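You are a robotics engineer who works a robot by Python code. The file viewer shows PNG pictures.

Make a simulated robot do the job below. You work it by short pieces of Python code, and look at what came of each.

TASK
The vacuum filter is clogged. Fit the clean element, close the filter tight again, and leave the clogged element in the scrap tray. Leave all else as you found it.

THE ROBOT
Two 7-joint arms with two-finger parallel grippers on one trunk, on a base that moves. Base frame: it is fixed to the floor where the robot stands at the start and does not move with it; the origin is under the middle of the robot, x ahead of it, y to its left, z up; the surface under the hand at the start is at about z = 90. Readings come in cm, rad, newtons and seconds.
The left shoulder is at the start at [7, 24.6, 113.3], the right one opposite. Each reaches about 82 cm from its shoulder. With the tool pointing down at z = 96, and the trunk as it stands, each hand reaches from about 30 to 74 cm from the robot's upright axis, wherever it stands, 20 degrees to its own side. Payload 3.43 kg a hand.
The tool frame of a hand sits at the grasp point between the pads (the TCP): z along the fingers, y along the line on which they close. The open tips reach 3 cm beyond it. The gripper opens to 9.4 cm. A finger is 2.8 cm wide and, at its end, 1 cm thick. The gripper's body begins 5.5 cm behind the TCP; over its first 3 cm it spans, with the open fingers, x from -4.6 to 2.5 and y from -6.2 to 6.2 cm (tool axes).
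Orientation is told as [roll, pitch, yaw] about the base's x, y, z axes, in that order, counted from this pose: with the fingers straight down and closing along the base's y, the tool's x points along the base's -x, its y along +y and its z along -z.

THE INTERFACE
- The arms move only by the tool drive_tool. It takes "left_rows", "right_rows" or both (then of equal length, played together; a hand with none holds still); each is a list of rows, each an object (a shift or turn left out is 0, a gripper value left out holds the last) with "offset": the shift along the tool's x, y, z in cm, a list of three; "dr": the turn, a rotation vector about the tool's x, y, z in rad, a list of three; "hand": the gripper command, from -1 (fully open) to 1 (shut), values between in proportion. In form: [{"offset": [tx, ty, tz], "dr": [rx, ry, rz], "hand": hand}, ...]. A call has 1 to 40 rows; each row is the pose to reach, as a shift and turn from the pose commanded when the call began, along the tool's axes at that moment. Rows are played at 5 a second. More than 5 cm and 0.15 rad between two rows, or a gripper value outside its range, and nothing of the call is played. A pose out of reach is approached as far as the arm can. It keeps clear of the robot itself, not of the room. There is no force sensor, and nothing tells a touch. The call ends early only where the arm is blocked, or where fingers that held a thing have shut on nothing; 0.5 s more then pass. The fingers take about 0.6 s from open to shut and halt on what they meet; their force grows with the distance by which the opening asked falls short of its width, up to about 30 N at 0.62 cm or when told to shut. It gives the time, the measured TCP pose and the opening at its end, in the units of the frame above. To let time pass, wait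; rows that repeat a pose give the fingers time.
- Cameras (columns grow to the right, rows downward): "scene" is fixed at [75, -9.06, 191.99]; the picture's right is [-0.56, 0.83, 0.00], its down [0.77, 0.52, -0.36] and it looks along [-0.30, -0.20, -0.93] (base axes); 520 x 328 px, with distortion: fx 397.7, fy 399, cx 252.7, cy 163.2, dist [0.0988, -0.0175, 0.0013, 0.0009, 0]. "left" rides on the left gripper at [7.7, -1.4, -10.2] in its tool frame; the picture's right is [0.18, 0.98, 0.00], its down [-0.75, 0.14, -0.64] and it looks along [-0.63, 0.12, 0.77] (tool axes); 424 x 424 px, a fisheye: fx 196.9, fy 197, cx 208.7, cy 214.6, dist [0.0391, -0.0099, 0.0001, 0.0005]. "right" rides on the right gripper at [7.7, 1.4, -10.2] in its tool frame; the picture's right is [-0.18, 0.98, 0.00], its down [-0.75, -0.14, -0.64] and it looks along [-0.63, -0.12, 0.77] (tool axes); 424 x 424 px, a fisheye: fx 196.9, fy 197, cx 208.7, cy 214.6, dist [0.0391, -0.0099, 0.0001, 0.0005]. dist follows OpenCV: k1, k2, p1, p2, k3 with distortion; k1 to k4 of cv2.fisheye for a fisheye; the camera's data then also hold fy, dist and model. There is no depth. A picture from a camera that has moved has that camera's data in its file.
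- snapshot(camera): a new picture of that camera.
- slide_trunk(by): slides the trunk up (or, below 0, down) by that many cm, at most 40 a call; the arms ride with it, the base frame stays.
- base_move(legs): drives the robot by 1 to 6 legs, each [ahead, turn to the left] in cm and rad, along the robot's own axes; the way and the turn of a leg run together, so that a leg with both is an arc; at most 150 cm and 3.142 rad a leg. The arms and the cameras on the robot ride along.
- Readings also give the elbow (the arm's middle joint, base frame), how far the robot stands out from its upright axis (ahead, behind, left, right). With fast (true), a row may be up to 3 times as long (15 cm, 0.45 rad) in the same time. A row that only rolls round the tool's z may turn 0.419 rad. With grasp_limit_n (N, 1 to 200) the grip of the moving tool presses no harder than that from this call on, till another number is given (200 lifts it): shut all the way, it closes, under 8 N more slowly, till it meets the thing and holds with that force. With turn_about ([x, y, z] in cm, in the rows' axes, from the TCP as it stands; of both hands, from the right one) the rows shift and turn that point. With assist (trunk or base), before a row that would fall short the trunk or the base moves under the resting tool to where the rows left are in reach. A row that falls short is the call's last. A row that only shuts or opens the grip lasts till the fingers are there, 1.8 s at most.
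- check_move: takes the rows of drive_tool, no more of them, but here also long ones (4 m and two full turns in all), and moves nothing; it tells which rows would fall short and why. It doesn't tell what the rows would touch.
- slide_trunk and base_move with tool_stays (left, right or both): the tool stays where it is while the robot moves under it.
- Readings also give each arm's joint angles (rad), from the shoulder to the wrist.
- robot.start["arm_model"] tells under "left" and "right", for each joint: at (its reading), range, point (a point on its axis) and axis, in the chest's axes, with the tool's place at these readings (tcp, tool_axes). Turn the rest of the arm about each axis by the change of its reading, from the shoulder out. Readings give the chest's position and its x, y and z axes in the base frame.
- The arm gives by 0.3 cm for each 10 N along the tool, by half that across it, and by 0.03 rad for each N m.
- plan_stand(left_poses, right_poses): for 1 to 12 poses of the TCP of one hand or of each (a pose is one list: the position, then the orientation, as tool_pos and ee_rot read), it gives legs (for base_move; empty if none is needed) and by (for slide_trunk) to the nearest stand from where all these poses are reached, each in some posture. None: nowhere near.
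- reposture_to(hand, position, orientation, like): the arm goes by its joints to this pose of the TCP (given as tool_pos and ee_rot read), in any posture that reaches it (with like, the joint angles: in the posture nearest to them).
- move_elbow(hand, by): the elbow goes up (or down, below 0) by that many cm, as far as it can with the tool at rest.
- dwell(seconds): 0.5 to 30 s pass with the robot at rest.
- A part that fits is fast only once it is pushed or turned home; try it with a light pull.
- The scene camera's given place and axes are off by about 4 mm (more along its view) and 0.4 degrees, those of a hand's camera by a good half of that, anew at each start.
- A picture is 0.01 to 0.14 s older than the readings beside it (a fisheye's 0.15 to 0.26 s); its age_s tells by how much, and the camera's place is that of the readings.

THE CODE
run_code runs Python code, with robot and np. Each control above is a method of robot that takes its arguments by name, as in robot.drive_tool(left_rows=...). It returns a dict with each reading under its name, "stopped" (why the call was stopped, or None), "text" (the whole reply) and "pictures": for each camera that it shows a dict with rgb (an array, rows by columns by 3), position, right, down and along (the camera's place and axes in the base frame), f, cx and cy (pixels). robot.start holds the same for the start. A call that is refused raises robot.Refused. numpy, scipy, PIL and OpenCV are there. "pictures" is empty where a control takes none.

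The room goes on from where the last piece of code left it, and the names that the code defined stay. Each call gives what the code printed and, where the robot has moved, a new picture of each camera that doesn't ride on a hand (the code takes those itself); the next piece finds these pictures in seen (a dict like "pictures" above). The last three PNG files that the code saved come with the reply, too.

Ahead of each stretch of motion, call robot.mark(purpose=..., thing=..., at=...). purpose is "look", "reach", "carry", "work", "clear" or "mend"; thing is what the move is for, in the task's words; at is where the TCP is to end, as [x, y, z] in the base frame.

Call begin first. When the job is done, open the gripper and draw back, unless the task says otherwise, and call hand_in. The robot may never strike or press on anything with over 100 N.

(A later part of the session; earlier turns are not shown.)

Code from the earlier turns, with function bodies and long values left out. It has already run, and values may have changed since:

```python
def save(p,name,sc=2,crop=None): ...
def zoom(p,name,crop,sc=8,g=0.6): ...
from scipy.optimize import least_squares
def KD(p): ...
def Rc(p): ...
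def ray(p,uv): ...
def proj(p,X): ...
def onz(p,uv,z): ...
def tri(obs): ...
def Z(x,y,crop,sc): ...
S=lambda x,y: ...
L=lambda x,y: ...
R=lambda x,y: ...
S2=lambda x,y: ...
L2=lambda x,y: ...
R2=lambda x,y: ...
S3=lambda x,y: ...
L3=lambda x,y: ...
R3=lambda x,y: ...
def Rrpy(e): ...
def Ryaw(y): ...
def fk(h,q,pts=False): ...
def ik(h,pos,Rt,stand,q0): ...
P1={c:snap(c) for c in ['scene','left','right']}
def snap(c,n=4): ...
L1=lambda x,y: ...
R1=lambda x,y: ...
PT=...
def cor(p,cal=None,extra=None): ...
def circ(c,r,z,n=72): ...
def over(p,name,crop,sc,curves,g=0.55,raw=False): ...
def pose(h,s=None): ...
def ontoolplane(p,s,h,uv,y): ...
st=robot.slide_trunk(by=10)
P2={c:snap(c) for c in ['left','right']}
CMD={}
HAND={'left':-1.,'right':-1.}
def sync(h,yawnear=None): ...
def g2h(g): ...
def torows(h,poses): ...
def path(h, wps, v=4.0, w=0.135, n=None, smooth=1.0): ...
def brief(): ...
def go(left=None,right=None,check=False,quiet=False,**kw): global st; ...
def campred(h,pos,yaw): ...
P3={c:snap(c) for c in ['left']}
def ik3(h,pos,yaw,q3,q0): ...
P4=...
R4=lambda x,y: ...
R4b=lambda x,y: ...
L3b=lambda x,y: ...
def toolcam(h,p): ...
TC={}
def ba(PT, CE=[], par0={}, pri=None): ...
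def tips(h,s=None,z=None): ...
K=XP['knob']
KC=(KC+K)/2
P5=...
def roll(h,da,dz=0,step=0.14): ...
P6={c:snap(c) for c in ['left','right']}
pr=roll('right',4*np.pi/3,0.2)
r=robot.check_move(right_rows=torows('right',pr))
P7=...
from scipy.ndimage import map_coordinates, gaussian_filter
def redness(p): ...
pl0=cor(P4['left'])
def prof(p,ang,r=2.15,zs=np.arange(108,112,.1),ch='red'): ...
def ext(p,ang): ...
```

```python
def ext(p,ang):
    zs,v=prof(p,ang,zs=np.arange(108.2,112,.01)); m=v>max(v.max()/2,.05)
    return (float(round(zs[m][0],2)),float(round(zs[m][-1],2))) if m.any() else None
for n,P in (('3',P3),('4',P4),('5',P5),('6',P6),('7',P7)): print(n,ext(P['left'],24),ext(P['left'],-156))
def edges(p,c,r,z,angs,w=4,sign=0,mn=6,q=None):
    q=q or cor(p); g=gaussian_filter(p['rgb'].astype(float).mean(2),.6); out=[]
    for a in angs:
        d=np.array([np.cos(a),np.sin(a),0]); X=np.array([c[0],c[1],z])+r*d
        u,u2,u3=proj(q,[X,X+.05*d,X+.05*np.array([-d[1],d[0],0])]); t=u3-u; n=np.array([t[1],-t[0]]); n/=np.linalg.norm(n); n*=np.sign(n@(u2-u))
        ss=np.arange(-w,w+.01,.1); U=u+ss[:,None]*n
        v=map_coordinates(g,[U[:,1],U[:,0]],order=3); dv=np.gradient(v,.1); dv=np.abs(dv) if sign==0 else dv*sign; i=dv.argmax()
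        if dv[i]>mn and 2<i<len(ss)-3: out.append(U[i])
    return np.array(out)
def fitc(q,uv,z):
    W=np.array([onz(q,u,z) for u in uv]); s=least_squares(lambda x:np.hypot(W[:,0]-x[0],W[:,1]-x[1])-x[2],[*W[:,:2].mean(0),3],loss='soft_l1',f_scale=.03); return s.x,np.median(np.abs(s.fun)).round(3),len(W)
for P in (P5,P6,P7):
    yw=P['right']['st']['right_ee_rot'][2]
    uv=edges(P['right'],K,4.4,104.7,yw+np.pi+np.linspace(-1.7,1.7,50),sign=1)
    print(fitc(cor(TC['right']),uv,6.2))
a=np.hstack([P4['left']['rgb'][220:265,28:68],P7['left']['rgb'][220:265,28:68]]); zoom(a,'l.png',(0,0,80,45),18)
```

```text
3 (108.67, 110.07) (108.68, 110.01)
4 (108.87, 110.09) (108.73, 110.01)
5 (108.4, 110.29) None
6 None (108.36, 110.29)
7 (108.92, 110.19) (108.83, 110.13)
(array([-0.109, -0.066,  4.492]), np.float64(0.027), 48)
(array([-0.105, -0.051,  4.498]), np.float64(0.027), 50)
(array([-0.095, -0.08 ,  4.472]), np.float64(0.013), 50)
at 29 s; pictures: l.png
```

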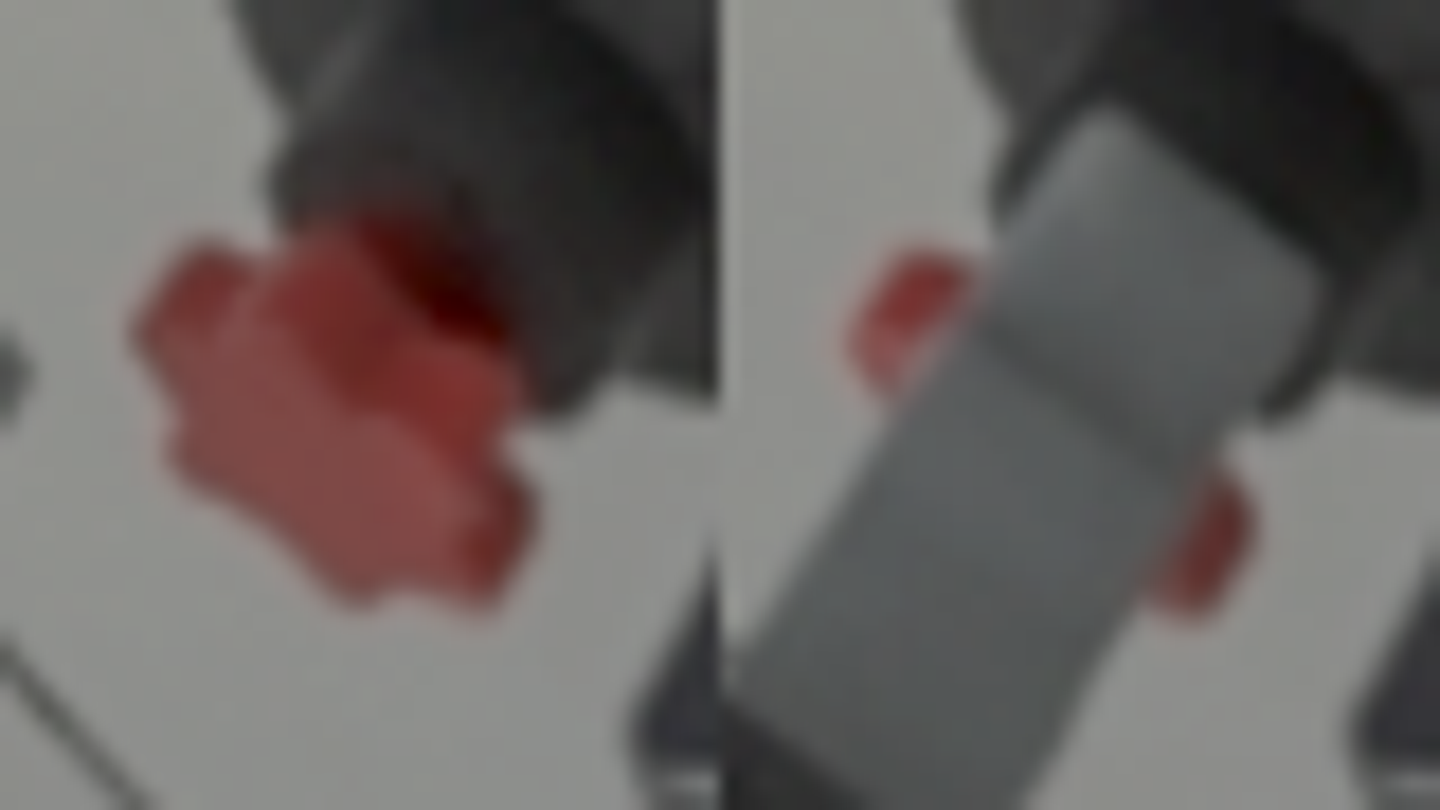

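```python
def hold(h,hand): return np.array([np.r_[CMD[h],hand]])
def regrip_rows(h,da,z,gap=6.2):
    c=np.r_[CMD[h],g2h(gap)]; c0=c.copy(); c[2]=z
    sg=np.sign(da); rows=[c0,c+[0,0,0,0,0,sg*.14,0]]; rem=da-sg*.14; n=int(np.ceil(abs(rem)/.40))
    rows+=[c+[0,0,0,0,0,sg*.14+rem*(i+1)/n,0] for i in range(n)]
    return np.array(rows)
pr=regrip_rows('right',-5*np.pi/3,111.0)
r=robot.check_move(right_rows=torows('right',pr)); print(r['text'])
if not r['text'].startswith('every'): pr=regrip_rows('right',-4*np.pi/3,111.0)
robot.mark(purpose="reach",thing="filter knob",at=[KC[0],KC[1],111.0])
TURN=5*np.pi/3
if not go(None,pr):
    P8={c:snap(c) for c in ['left','right']}
    zoom(P8['right'],'r2.png',(130,110,290,270),6)
    zoom(P8['left'],'l.png',(5,190,105,290),10)
```

```text
every row is in reach
t 32.6 stopped None chest [12.57, -39.34, 123.38]
  left [56.07, -23.88, 116.83] [0.0, -0.001, -0.4] gap 9.41 q [2.634, 1.374, 0.895, 2.281, -0.44, -2.157, 1.567] cmd [ 56.  -24.  117.    0.    0.   -0.4]
  right [63.13, -54.71, 111.07] [0.002, -0.005, -1.679] gap 6.18 q [2.405, -0.25, 0.548, 1.283, 0.148, -1.318, 2.368] cmd [ 63.09  -54.669 111.      0.      0.     -1.676]
at 33 s; pictures: scene, r2.png, l.png
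```

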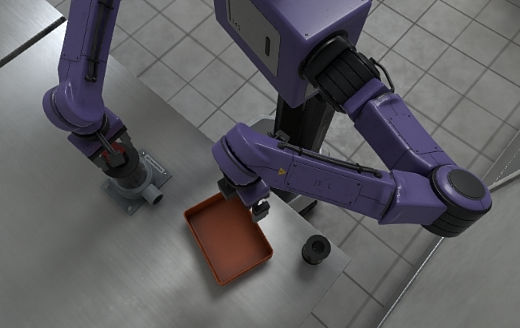

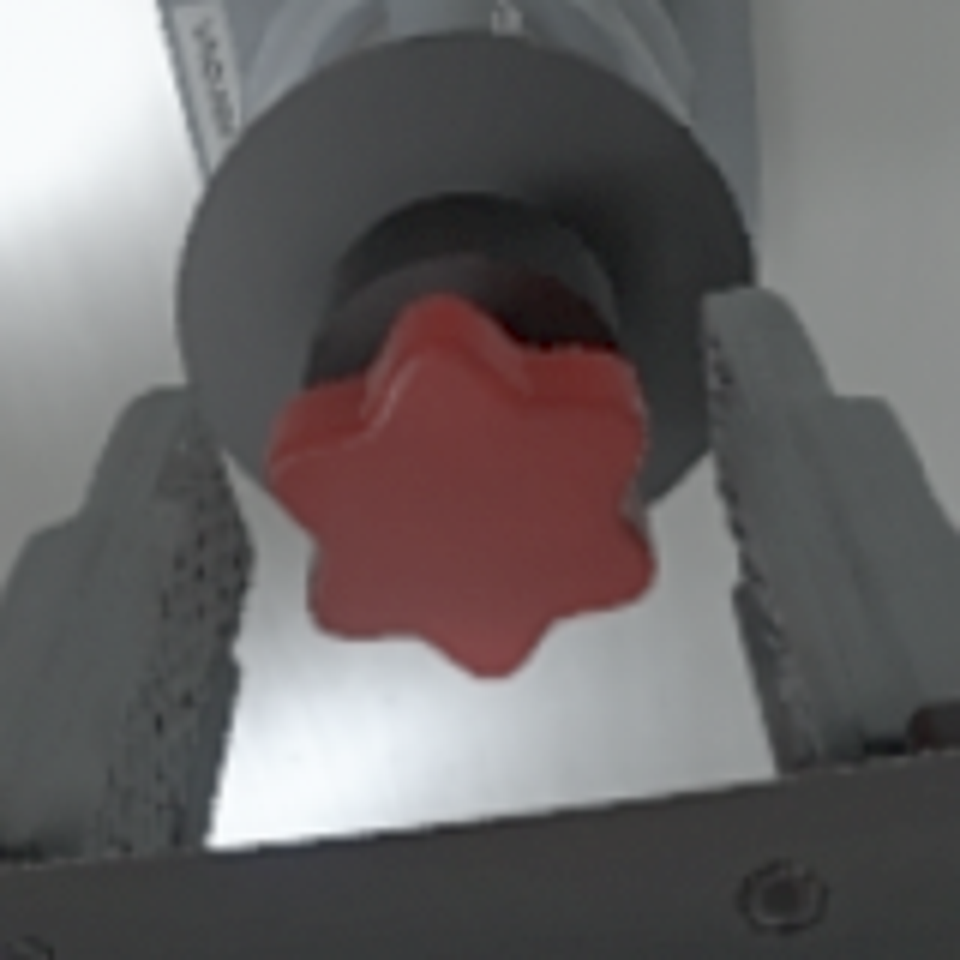

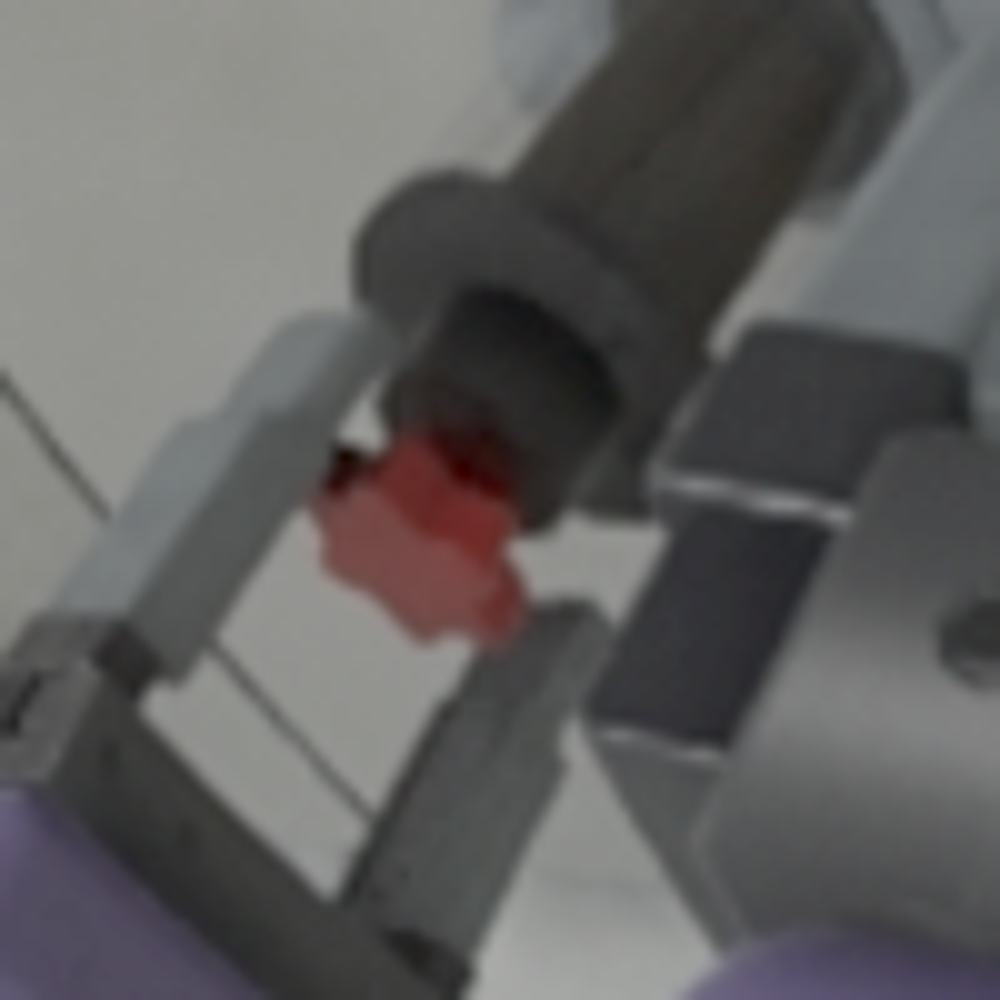

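```python
def stroke_rows(h,da,dz,step=0.3,nend=4):
    c=np.r_[CMD[h],1.]; sg=np.sign(da); rows=[c.copy()]
    main=da-sg*.14*nend; n=int(np.ceil(abs(main)/step))
    rows+=[c+[0,0,0,0,0,main*(i+1)/n,0] for i in range(n)]
    rows+=[c+[0,0,dz*(i+1)/nend,0,0,main+sg*.14*(i+1),0] for i in range(nend)]
    return np.array(rows)
def look_knob():
    P={c:snap(c) for c in ['left','right']}
    print('lobes',ext(P['left'],24),ext(P['left'],-156))
    zoom(P['right'],'r2.png',(130,110,290,270),4)
    a=np.hstack([P4['left']['rgb'][215:275,18:73],P['left']['rgb'][215:275,18:73]]); zoom(a,'l.png',(0,0,110,60),10)
    return P
robot.mark(purpose="work",thing="filter knob",at=[KC[0],KC[1],111.45])
go(None,stroke_rows('right',5*np.pi/3,0.45)); TURN+=5*np.pi/3
P9=look_knob()
```

```text
t 37.5 stopped None chest [12.69, -39.42, 123.32]
  left [56.1, -23.94, 116.84] [0.0, 0.001, -0.4] gap 9.41 q [2.634, 1.372, 0.895, 2.281, -0.436, -2.159, 1.569] cmd [ 56.  -24.  117.    0.    0.   -0.4]
  right [63.01, -54.53, 111.22] [0.0, -0.002, -2.723] gap 4.15 q [1.684, 0.152, 1.621, 1.279, -0.791, -2.056, -2.077] cmd [ 63.09  -54.669 111.45    0.      0.      3.56 ]
lobes (109.04, 110.27) (108.9, 110.24)
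at 38 s; pictures: scene, r2.png, l.png
```

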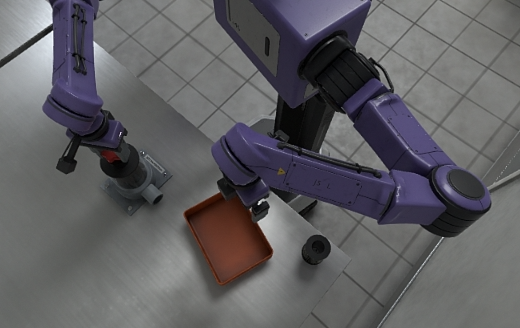

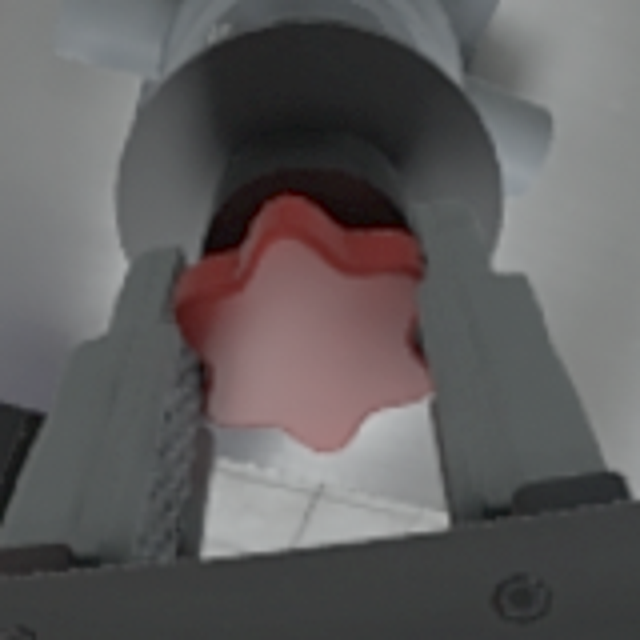

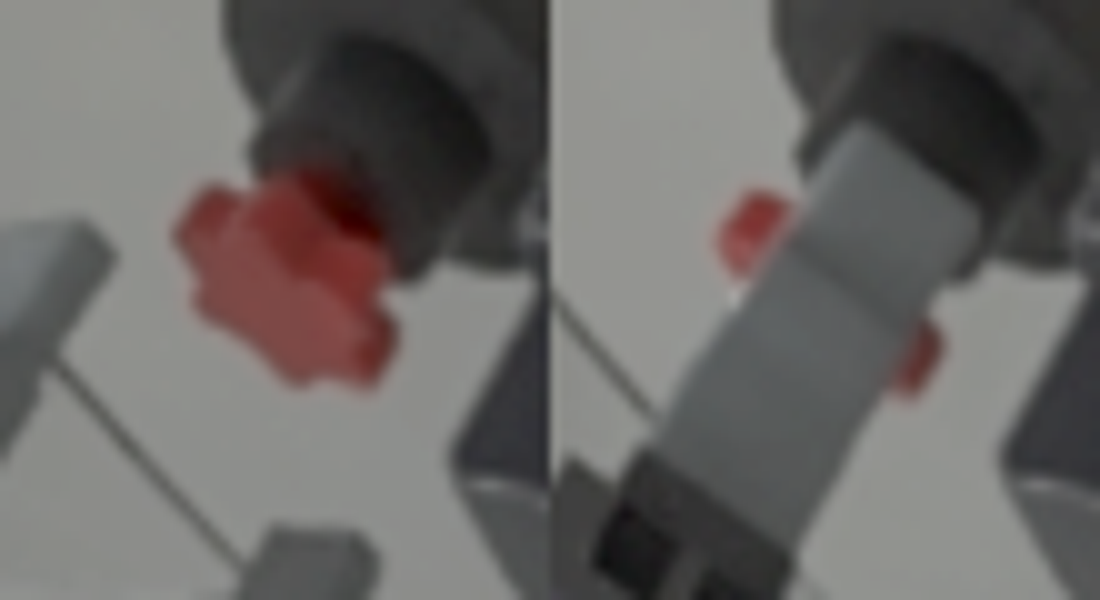

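```python
def kz(P):
    a,b=ext(P['left'],24),ext(P['left'],-156); return np.mean(a+b)-109.41
NS=2; kprev=kz(P9); print(kprev)
def unscrew_once():
    global NS,TURN,kprev,PK
    z=110.9+0.104*NS
    robot.mark(purpose="reach",thing="filter knob",at=[KC[0],KC[1],z])
    if go(None,regrip_rows('right',-5*np.pi/3,z),quiet=True): return 'stop'
    robot.mark(purpose="work",thing="filter knob",at=[KC[0],KC[1],z+.45])
    if go(None,stroke_rows('right',5*np.pi/3,0.45),quiet=True): return 'stop'
    NS+=1; TURN+=5*np.pi/3
    PK=look_knob(); k=kz(PK); print(NS,'rise',k,st['right_tool_pos'],CMD['right'][2],st['right_finger_gap'])
    d=k-kprev; kprev=k
    return 'free' if d>0.22 else ('odd' if d<0.04 or abs(st['right_finger_gap']-4.2)>.15 else None)
for i in range(2):
    res=unscrew_once(); print(res)
    if res: break
```

```text
0.20250000000001478
lobes (109.16, 110.4) (109.0, 110.38)
3 rise 0.32500000000000284 [63.03, -54.65, 111.19] 111.558 4.17
None
lobes (109.18, 110.43) (109.14, 110.5)
4 rise 0.4025000000000034 [63.13, -54.59, 111.32] 111.662 4.17
None
at 55 s; pictures: scene, r2.png, l.png
```

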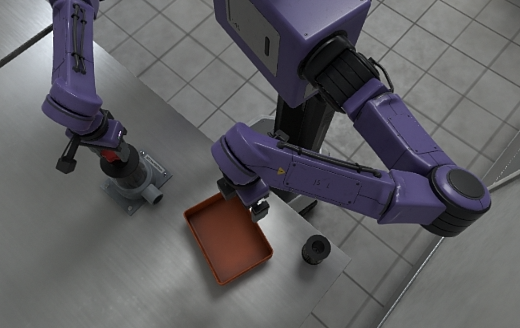

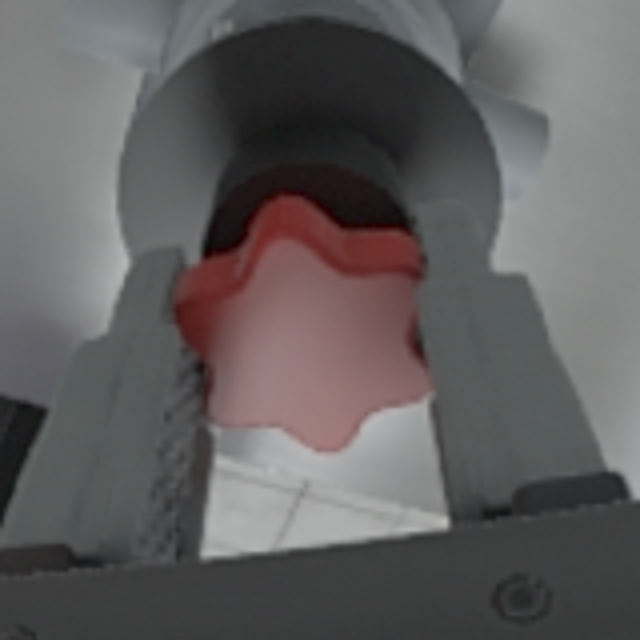

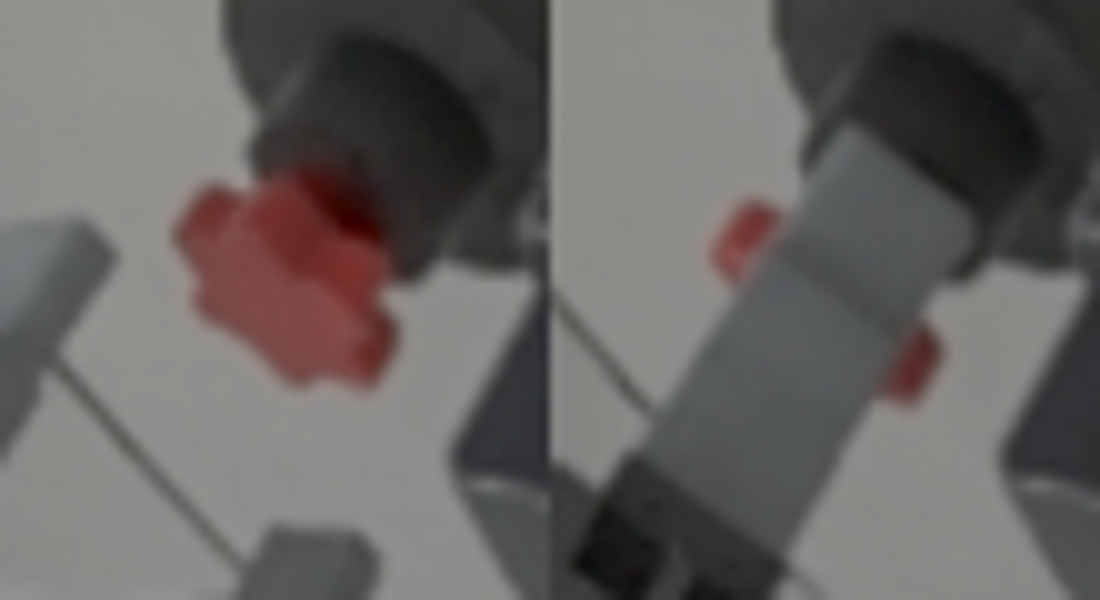

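```python
for i in range(3):
    res=unscrew_once(); print(res)
    if res: break
```

```text
lobes (109.74, 111.02) (109.66, 111.02)
5 rise 0.9499999999999886 [63.19, -54.55, 111.82] 111.766 4.17
free
at 64 s; pictures: scene, r2.png, l.png
```

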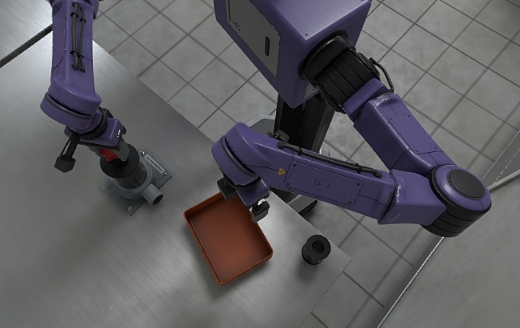

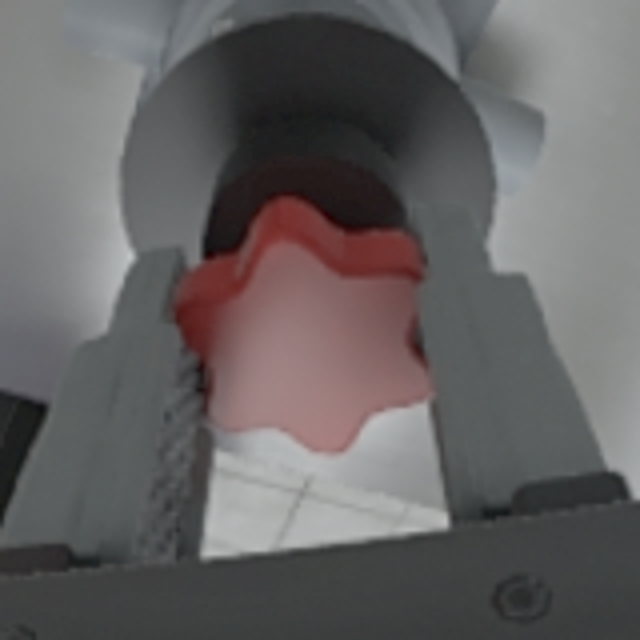

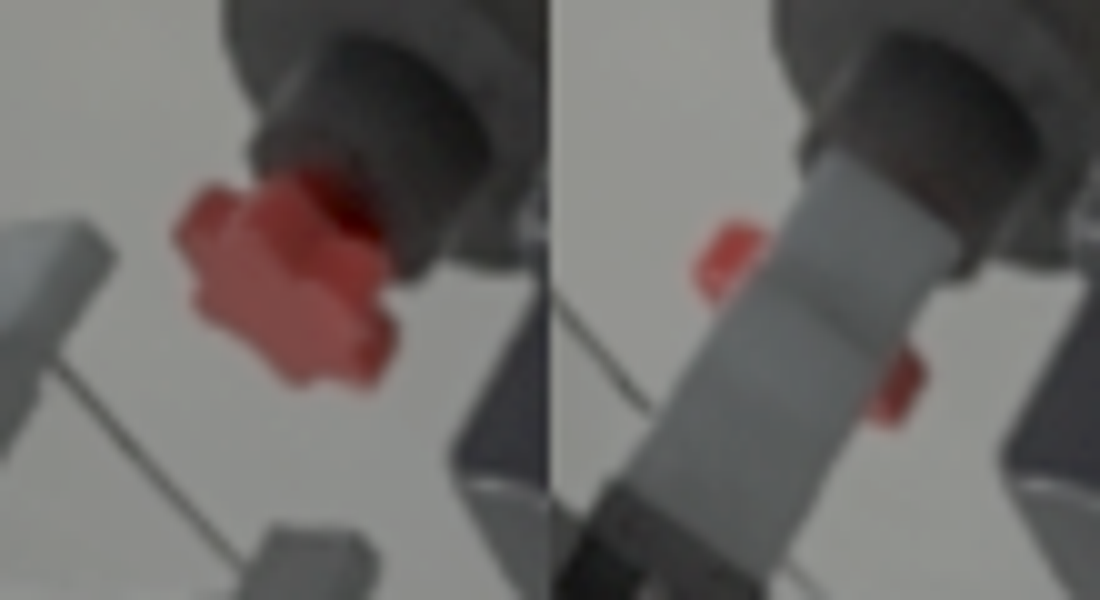

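```python
PKfree=PK
robot.mark(purpose="carry",thing="filter knob",at=[KC[0],KC[1],115.5])
go(None,path('right',[(KC[0],KC[1],115.5,3.56)],v=1.5,smooth=.6))
P10={c:snap(c) for c in ['left','right']}
zoom(P10['right'],'r2.png',(130,90,290,250),6)
zoom(P10['left'],'l.png',(5,190,105,290),10)
for pos,yw in [((59,-80,115),2.2),((59,-80,115),2.4),((59,-80,115),2.6),((59,-80,117),2.5)]:
    print(pos,yw,proj(campred('right',pos,yw),[[K[0],K[1],z] for z in (94,102,108,112,118)]).round().tolist())
```

```text
t 65.2 stopped None chest [12.53, -39.42, 123.3]
  left [56.08, -23.92, 116.83] [0.0, 0.001, -0.4] gap 9.41 q [2.634, 1.372, 0.895, 2.281, -0.436, -2.159, 1.569] cmd [ 56.  -24.  117.    0.    0.   -0.4]
  right [63.07, -54.6, 115.7] [-0.001, -0.001, -2.726] gap 4.17 q [1.765, 0.134, 1.641, 1.234, -0.679, -2.14, -2.046] cmd [ 63.09  -54.669 115.5     0.      0.      3.56 ]
(59, -80, 115) 2.2 [[144.0, 224.0], [134.0, 252.0], [126.0, 278.0], [120.0, 298.0], [112.0, 332.0]]
(59, -80, 115) 2.4 [[124.0, 213.0], [111.0, 240.0], [100.0, 265.0], [92.0, 285.0], [80.0, 320.0]]
(59, -80, 115) 2.6 [[106.0, 198.0], [89.0, 224.0], [75.0, 249.0], [65.0, 268.0], [49.0, 303.0]]
(59, -80, 117) 2.5 [[118.0, 200.0], [104.0, 225.0], [92.0, 248.0], [83.0, 267.0], [69.0, 300.0]]
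at 65 s; pictures: scene, r2.png, l.png
```

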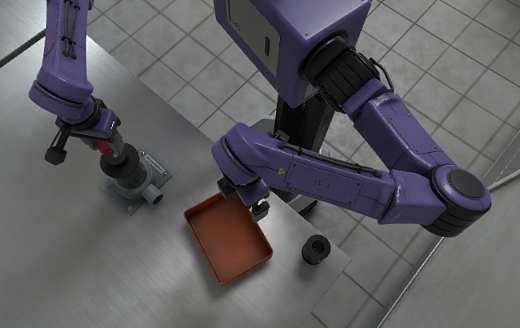

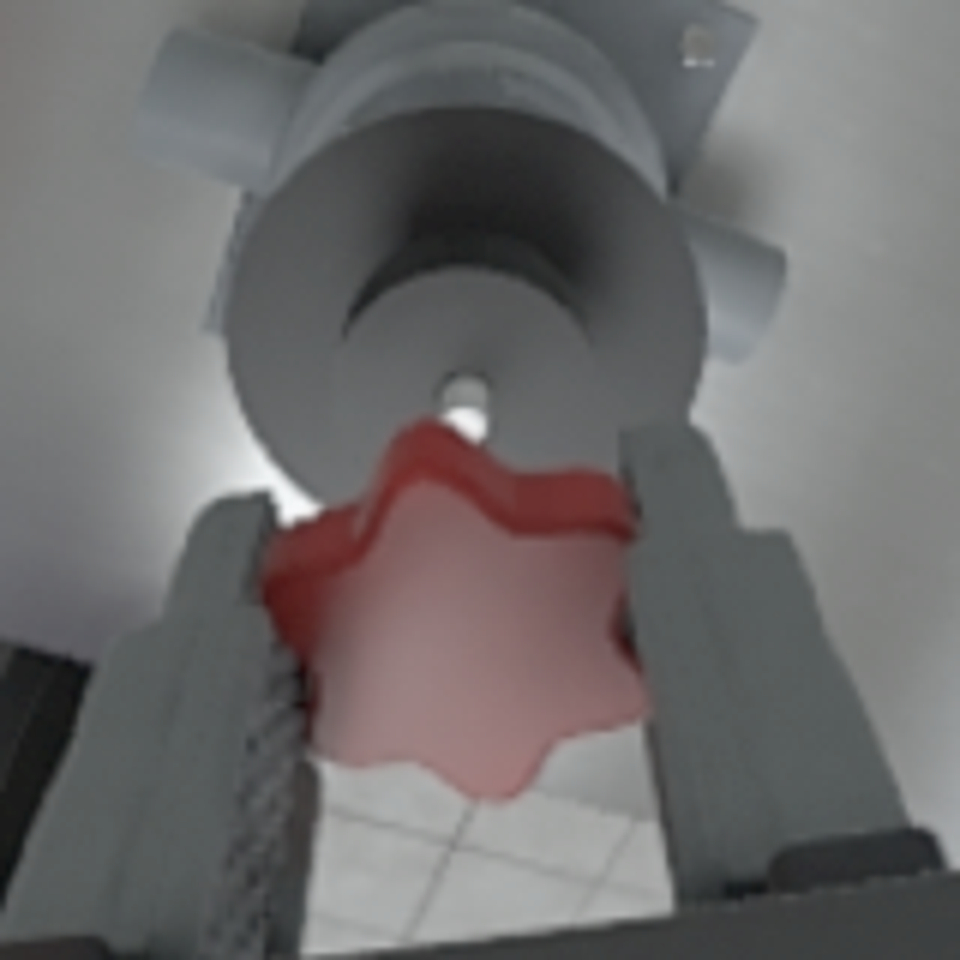

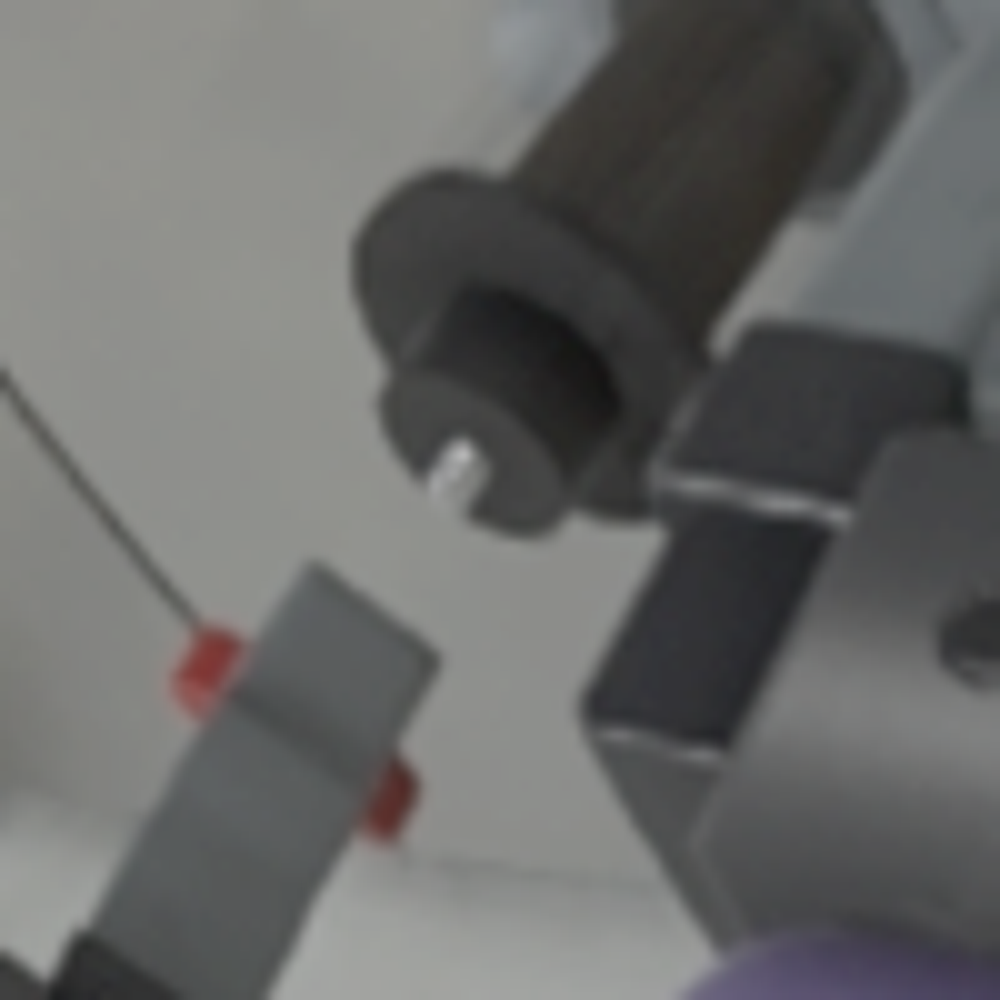

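```python
pr=path('right',[(58,-81,116,2.72)],n=11)
pl=path('left',[(62.5,-51,115.5,-.4,g2h(7)),(KC[0],KC[1],114,-.4,g2h(7),3)],n=11)
print(len(pl),len(pr)); n=max(len(pl),len(pr))
pr=path('right',[(58,-81,116,2.72)],n=n)
r=robot.check_move(right_rows=torows('right',pr),left_rows=torows('left',pl)); print(r['text'])
if r['text'].startswith('every'):
    robot.mark(purpose="reach",thing="filter cover",at=[KC[0],KC[1],108.1])
    go(pl,pr)
    P11={c:snap(c) for c in ['left','right']}
    save(P11['right'],'r.png')
    cv=[circ(KC,4.45,104.7),circ(KC,2.1,104.7),circ(KC,2.1,107.4),circ(KC,.4,107.4,16),circ(KC,.4,108.6,16),circ(KC,5,94.2)]
    over(P11['left'],'l.png',(130,90,290,250),6,cv)
```

```text
11 11
every row is in reach
t 67.8 stopped None chest [12.54, -39.46, 123.37]
  left [63.23, -54.68, 113.92] [0.003, 0.0, -0.398] gap 7.19 q [2.119, 0.239, 1.114, 1.396, -0.48, -1.676, 1.435] cmd [ 63.09  -54.669 114.      0.      0.     -0.4  ]
  right [57.81, -81.03, 115.94] [-0.002, -0.003, 2.725] gap 4.17 q [1.841, 0.763, 1.513, 1.438, -0.651, -2.138, -1.646] cmd [ 58.   -81.   116.     0.     0.     2.72]
at 68 s; pictures: scene, r.png, l.png
```

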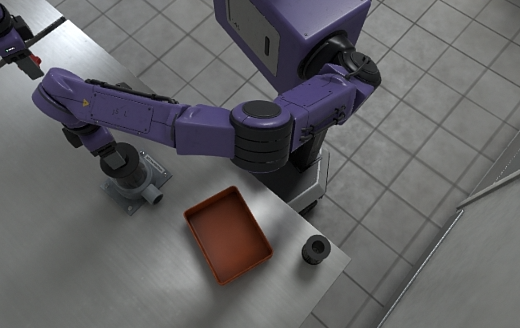

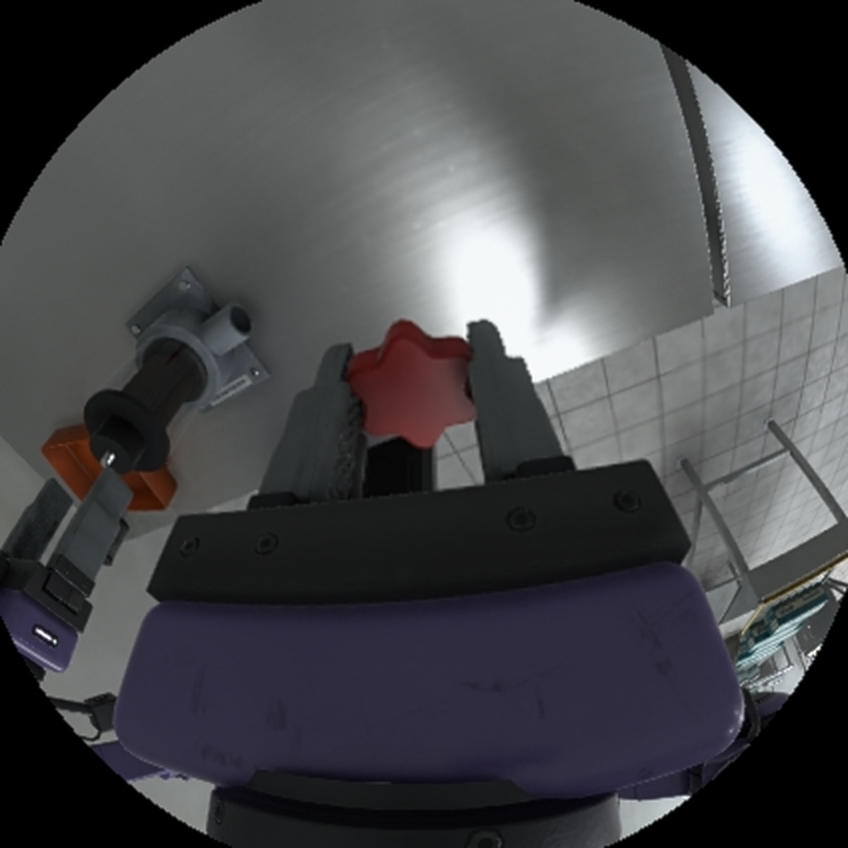

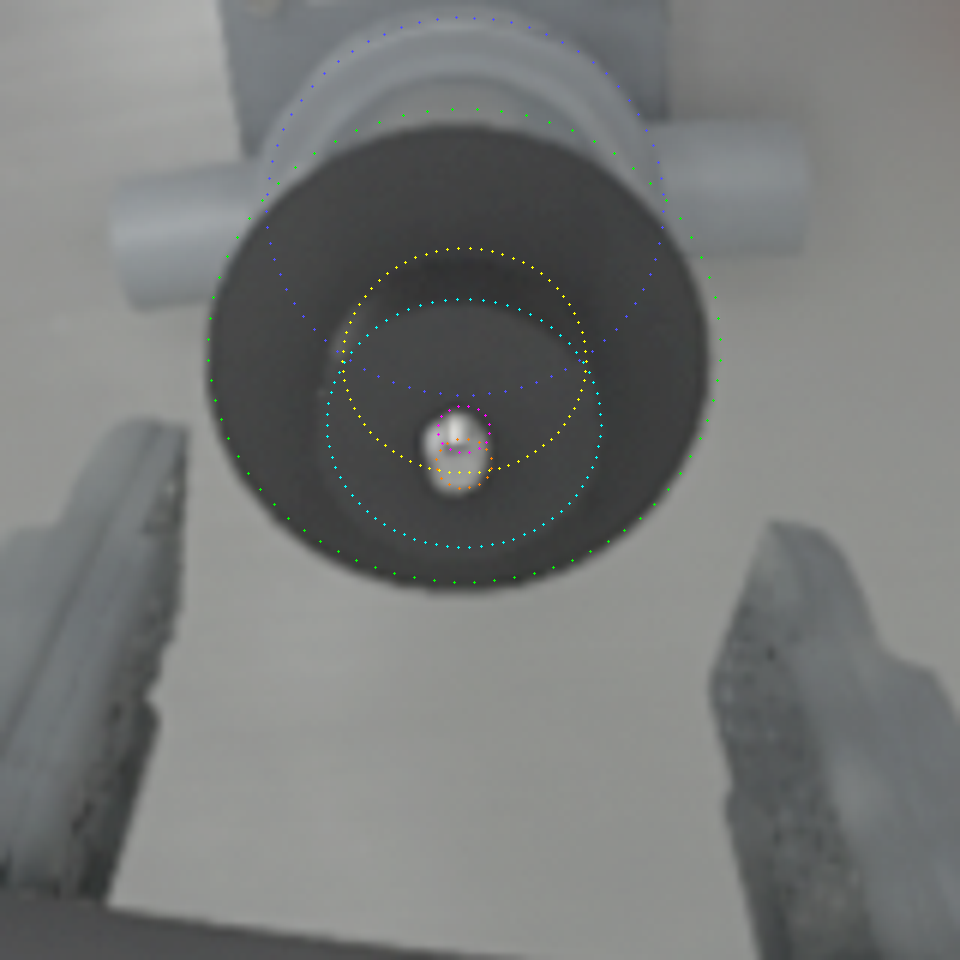

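```python
CE=[]
lid=lambda p:(p['ax'],p['ay'],p['lr'],p['lz'])
for P in (P4,P5,P6,P7,P10):
    yw=P['right']['st']['right_ee_rot'][2]
    CE.append((P['right'],edges(P['right'],KC,4.42,104.75,yw+np.pi+np.linspace(-1.7,1.7,16),sign=1),lid,.6))
CE.append((P11['left'],edges(P11['left'],KC,4.4,104.85,np.linspace(0,6.2,24),sign=1),lid,.6))
CE.append((P1['left'],edges(P1['left'],KC,4.4,104.85,np.radians(np.r_[100:150:10,-120:-30:10]),w=3,sign=1),lid,.6))
CE.append((P2['left'],edges(P2['left'],KC,4.4,104.85,np.radians(np.r_[80:150:10,-120:-30:10]),w=3,sign=1),lid,.6))
CAL,XP,s=ba(PT,CE,dict(ax=63.1,ay=-54.65,lr=4.4,lz=104.8),lambda p:[(p['ax']-p['knob'][0])/.03,(p['ay']-p['knob'][1])/.03])
print(CAL,XP,s.cost,len(s.fun)-len(s.x),P11['left']['ex'],sep='\n')
print(fitc(cor(TC['left']),CE[5][1],114-XP['lz']))
AX=np.array([XP['ax'],XP['ay']])
cv=[circ(AX,4.4,XP['lz']),circ(AX,2.1,XP['lz']),circ(AX,2.1,107.4),circ(AX,.4,107.4,16),circ(AX,.4,108.6,16),circ(AX,5,94.2),tips('left')]
over(P11['right'],'r.png',(15,150,125,270),9,cv)
zoom(P11['right'],'r2.png',(15,150,125,270),9,.45)
```

```text
{'scene': array([ 0.066, -0.254,  0.757,  0.007, -0.001, -0.004]), 'left': array([ 0.004,  0.055, -0.023, -0.001,  0.002,  0.003]), 'right': array([ 0.143,  0.069,  0.244, -0.002,  0.003,  0.001])}
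{'ax': np.float64(63.035), 'ay': np.float64(-54.659), 'lr': np.float64(4.398), 'lz': np.float64(105.001), 'fw': np.float64(1.345), 'fz': np.float64(2.898), 'fg': np.float64(0.078), 'cnl': array([ 56.477, -47.783,  90.271]), 'cnr': array([ 54.955, -59.618,  90.117]), 'cfr': array([ 69.579, -61.584,  90.281]), 'cfl': array([ 71.211, -49.84 ,  90.077]), 'lab': array([ 56.789, -53.842,  90.365]), 'knob': array([ 63.044, -54.669, 109.836]), 'el': array([52.725, -5.982, 98.362])}
69.32344216077551
202
[ 0.067 -0.085 -0.059  0.001  0.     0.   ]
(array([ 0.004, -0.2  ,  4.409]), np.float64(0.014), 24)
at 68 s; pictures: r.png, r2.png
```

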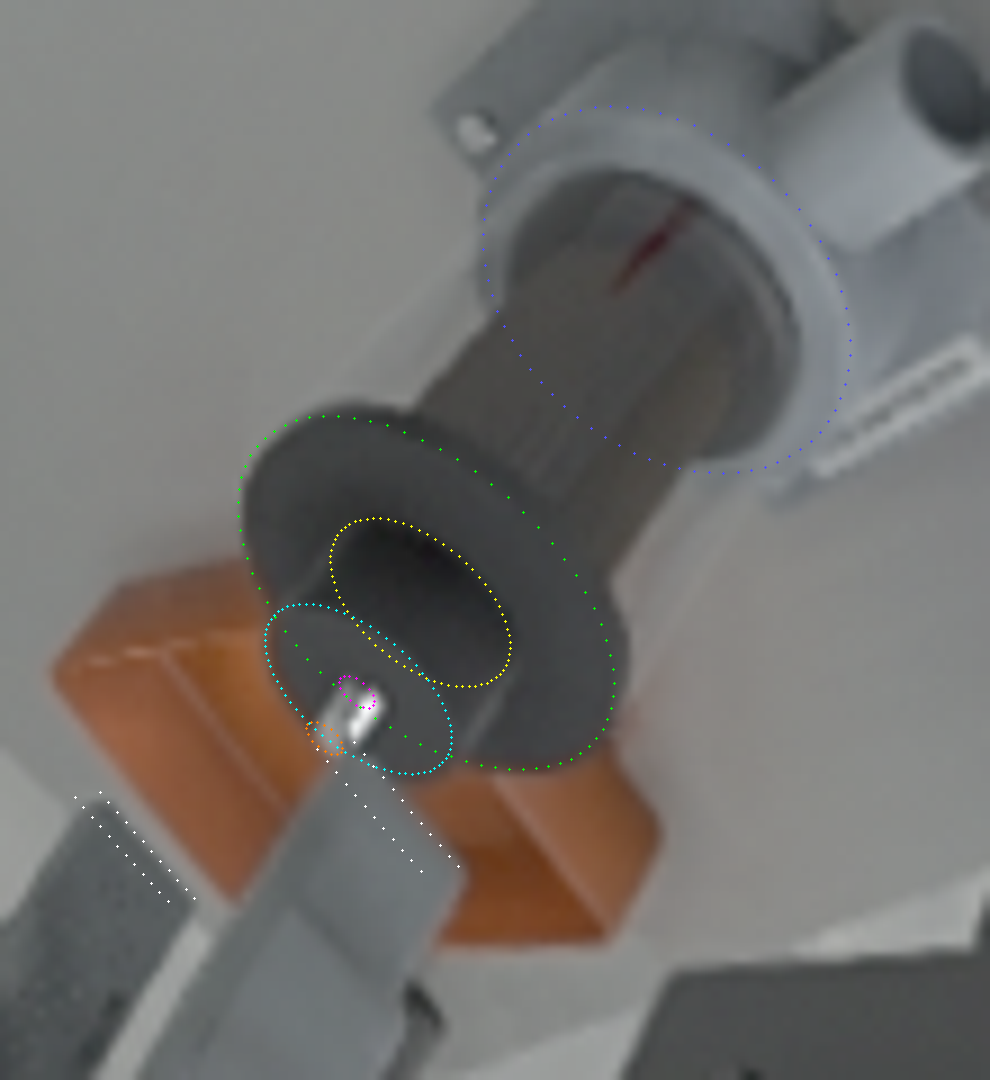

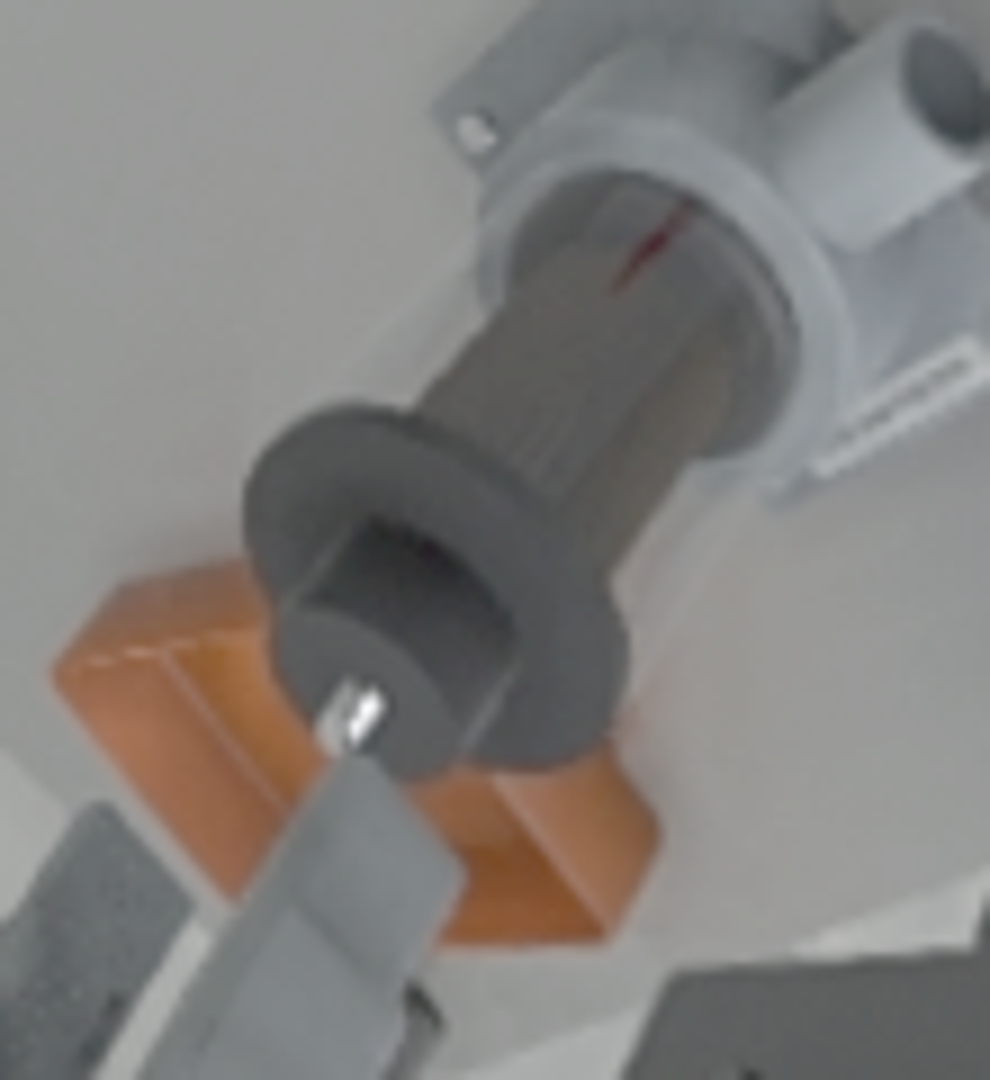

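```python
LC=np.array([63.01,-54.78])
robot.mark(purpose="reach",thing="filter cover",at=[LC[0],LC[1],108.3])
pl=path('left',[(LC[0],LC[1],108.3,-.4)],v=2.2,smooth=.7)
last=pl[-1].copy(); last[6]=1
go(np.vstack([pl,last]))
P12={c:snap(c) for c in ['left','right']}
over(P12['left'],'l.png',(120,100,300,280),5,cv[:-1])
zoom(P12['right'],'r2.png',(15,150,125,270),8,.45)
go(path('left',[(LC[0],LC[1],126.5,-.4),(75,-39.5,122,-.4),(75,-39.5,104,-.4)]),check=True)
```

```text
t 69.8 stopped None chest [12.53, -39.44, 123.41]
  left [62.95, -54.63, 108.2] [0.003, 0.0, -0.396] gap 4.19 q [2.033, 0.241, 1.08, 1.447, -0.609, -1.545, 1.422] cmd [ 63.01 -54.78 108.3    0.     0.    -0.4 ]
  right [57.81, -81.01, 115.96] [-0.002, -0.001, 2.725] gap 4.17 q [1.84, 0.763, 1.513, 1.438, -0.653, -2.138, -1.646] cmd [ 58.   -81.   116.     0.     0.     2.72]
every row is in reach
at 70 s; pictures: scene, l.png, r2.png
```

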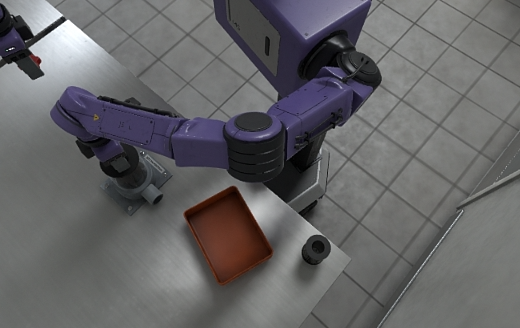

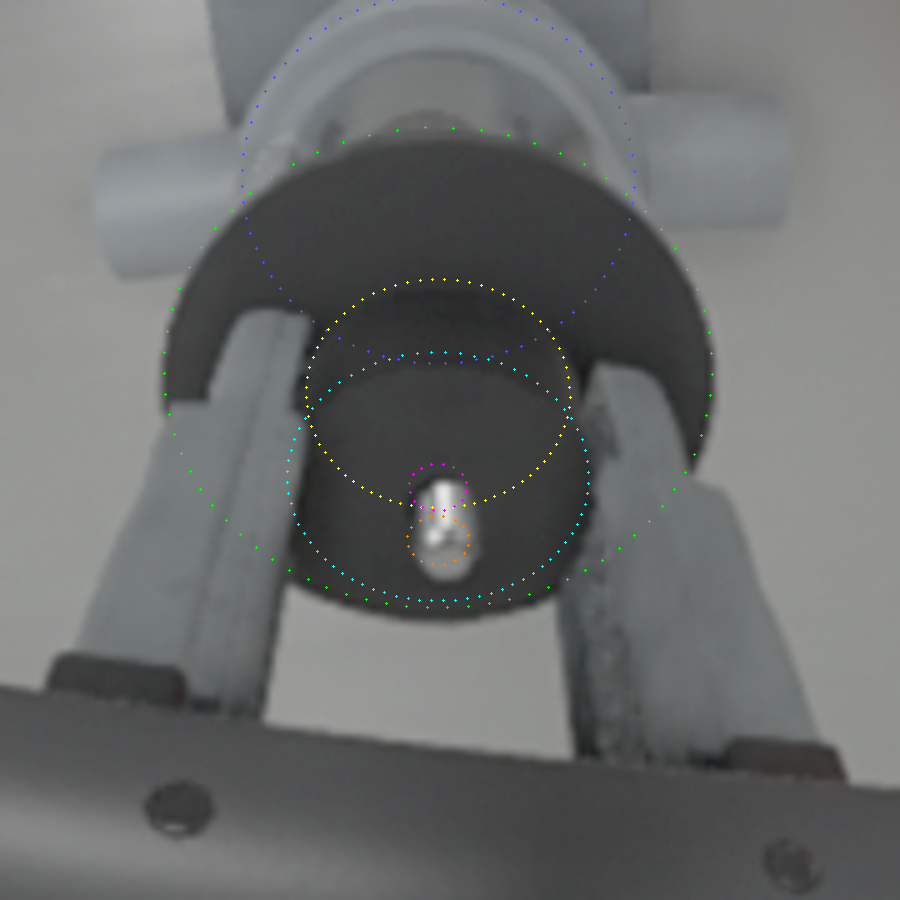

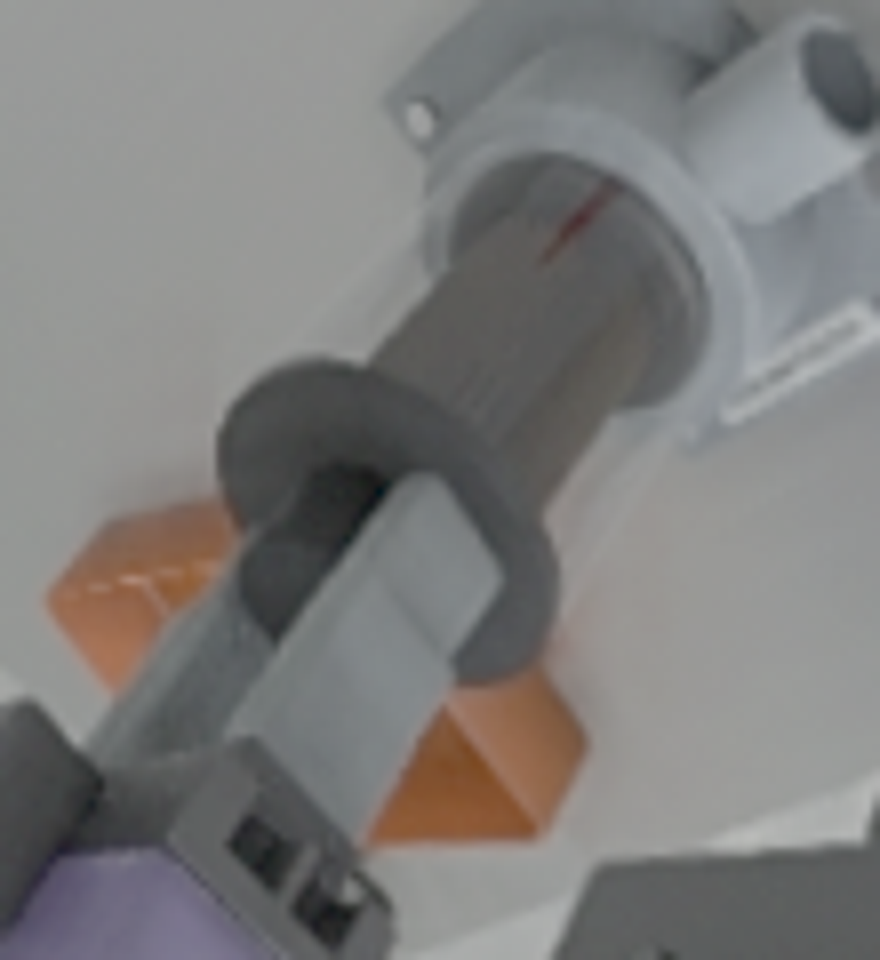

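```python
robot.mark(purpose="carry",thing="filter cover",at=[LC[0],LC[1],126])
if not go(path('left',[(LC[0],LC[1],113.3,-.4)],v=1.2,smooth=.7)):
    P13={c:snap(c) for c in ['left','right']}
    zoom(P13['left'],'l.png',(120,100,300,280),5)
    zoom(P13['right'],'r2.png',(15,150,125,270),8,.45)
```

```text
t 71.6 stopped None chest [12.57, -39.45, 123.38]
  left [63.18, -54.75, 113.27] [0.003, 0.002, -0.398] gap 4.19 q [2.105, 0.239, 1.117, 1.407, -0.499, -1.663, 1.442] cmd [ 63.01 -54.78 113.3    0.     0.    -0.4 ]
  right [57.84, -81.02, 115.95] [-0.002, -0.003, 2.725] gap 4.17 q [1.841, 0.763, 1.513, 1.438, -0.653, -2.138, -1.646] cmd [ 58.   -81.   116.     0.     0.     2.72]
at 72 s; pictures: scene, l.png, r2.png
```

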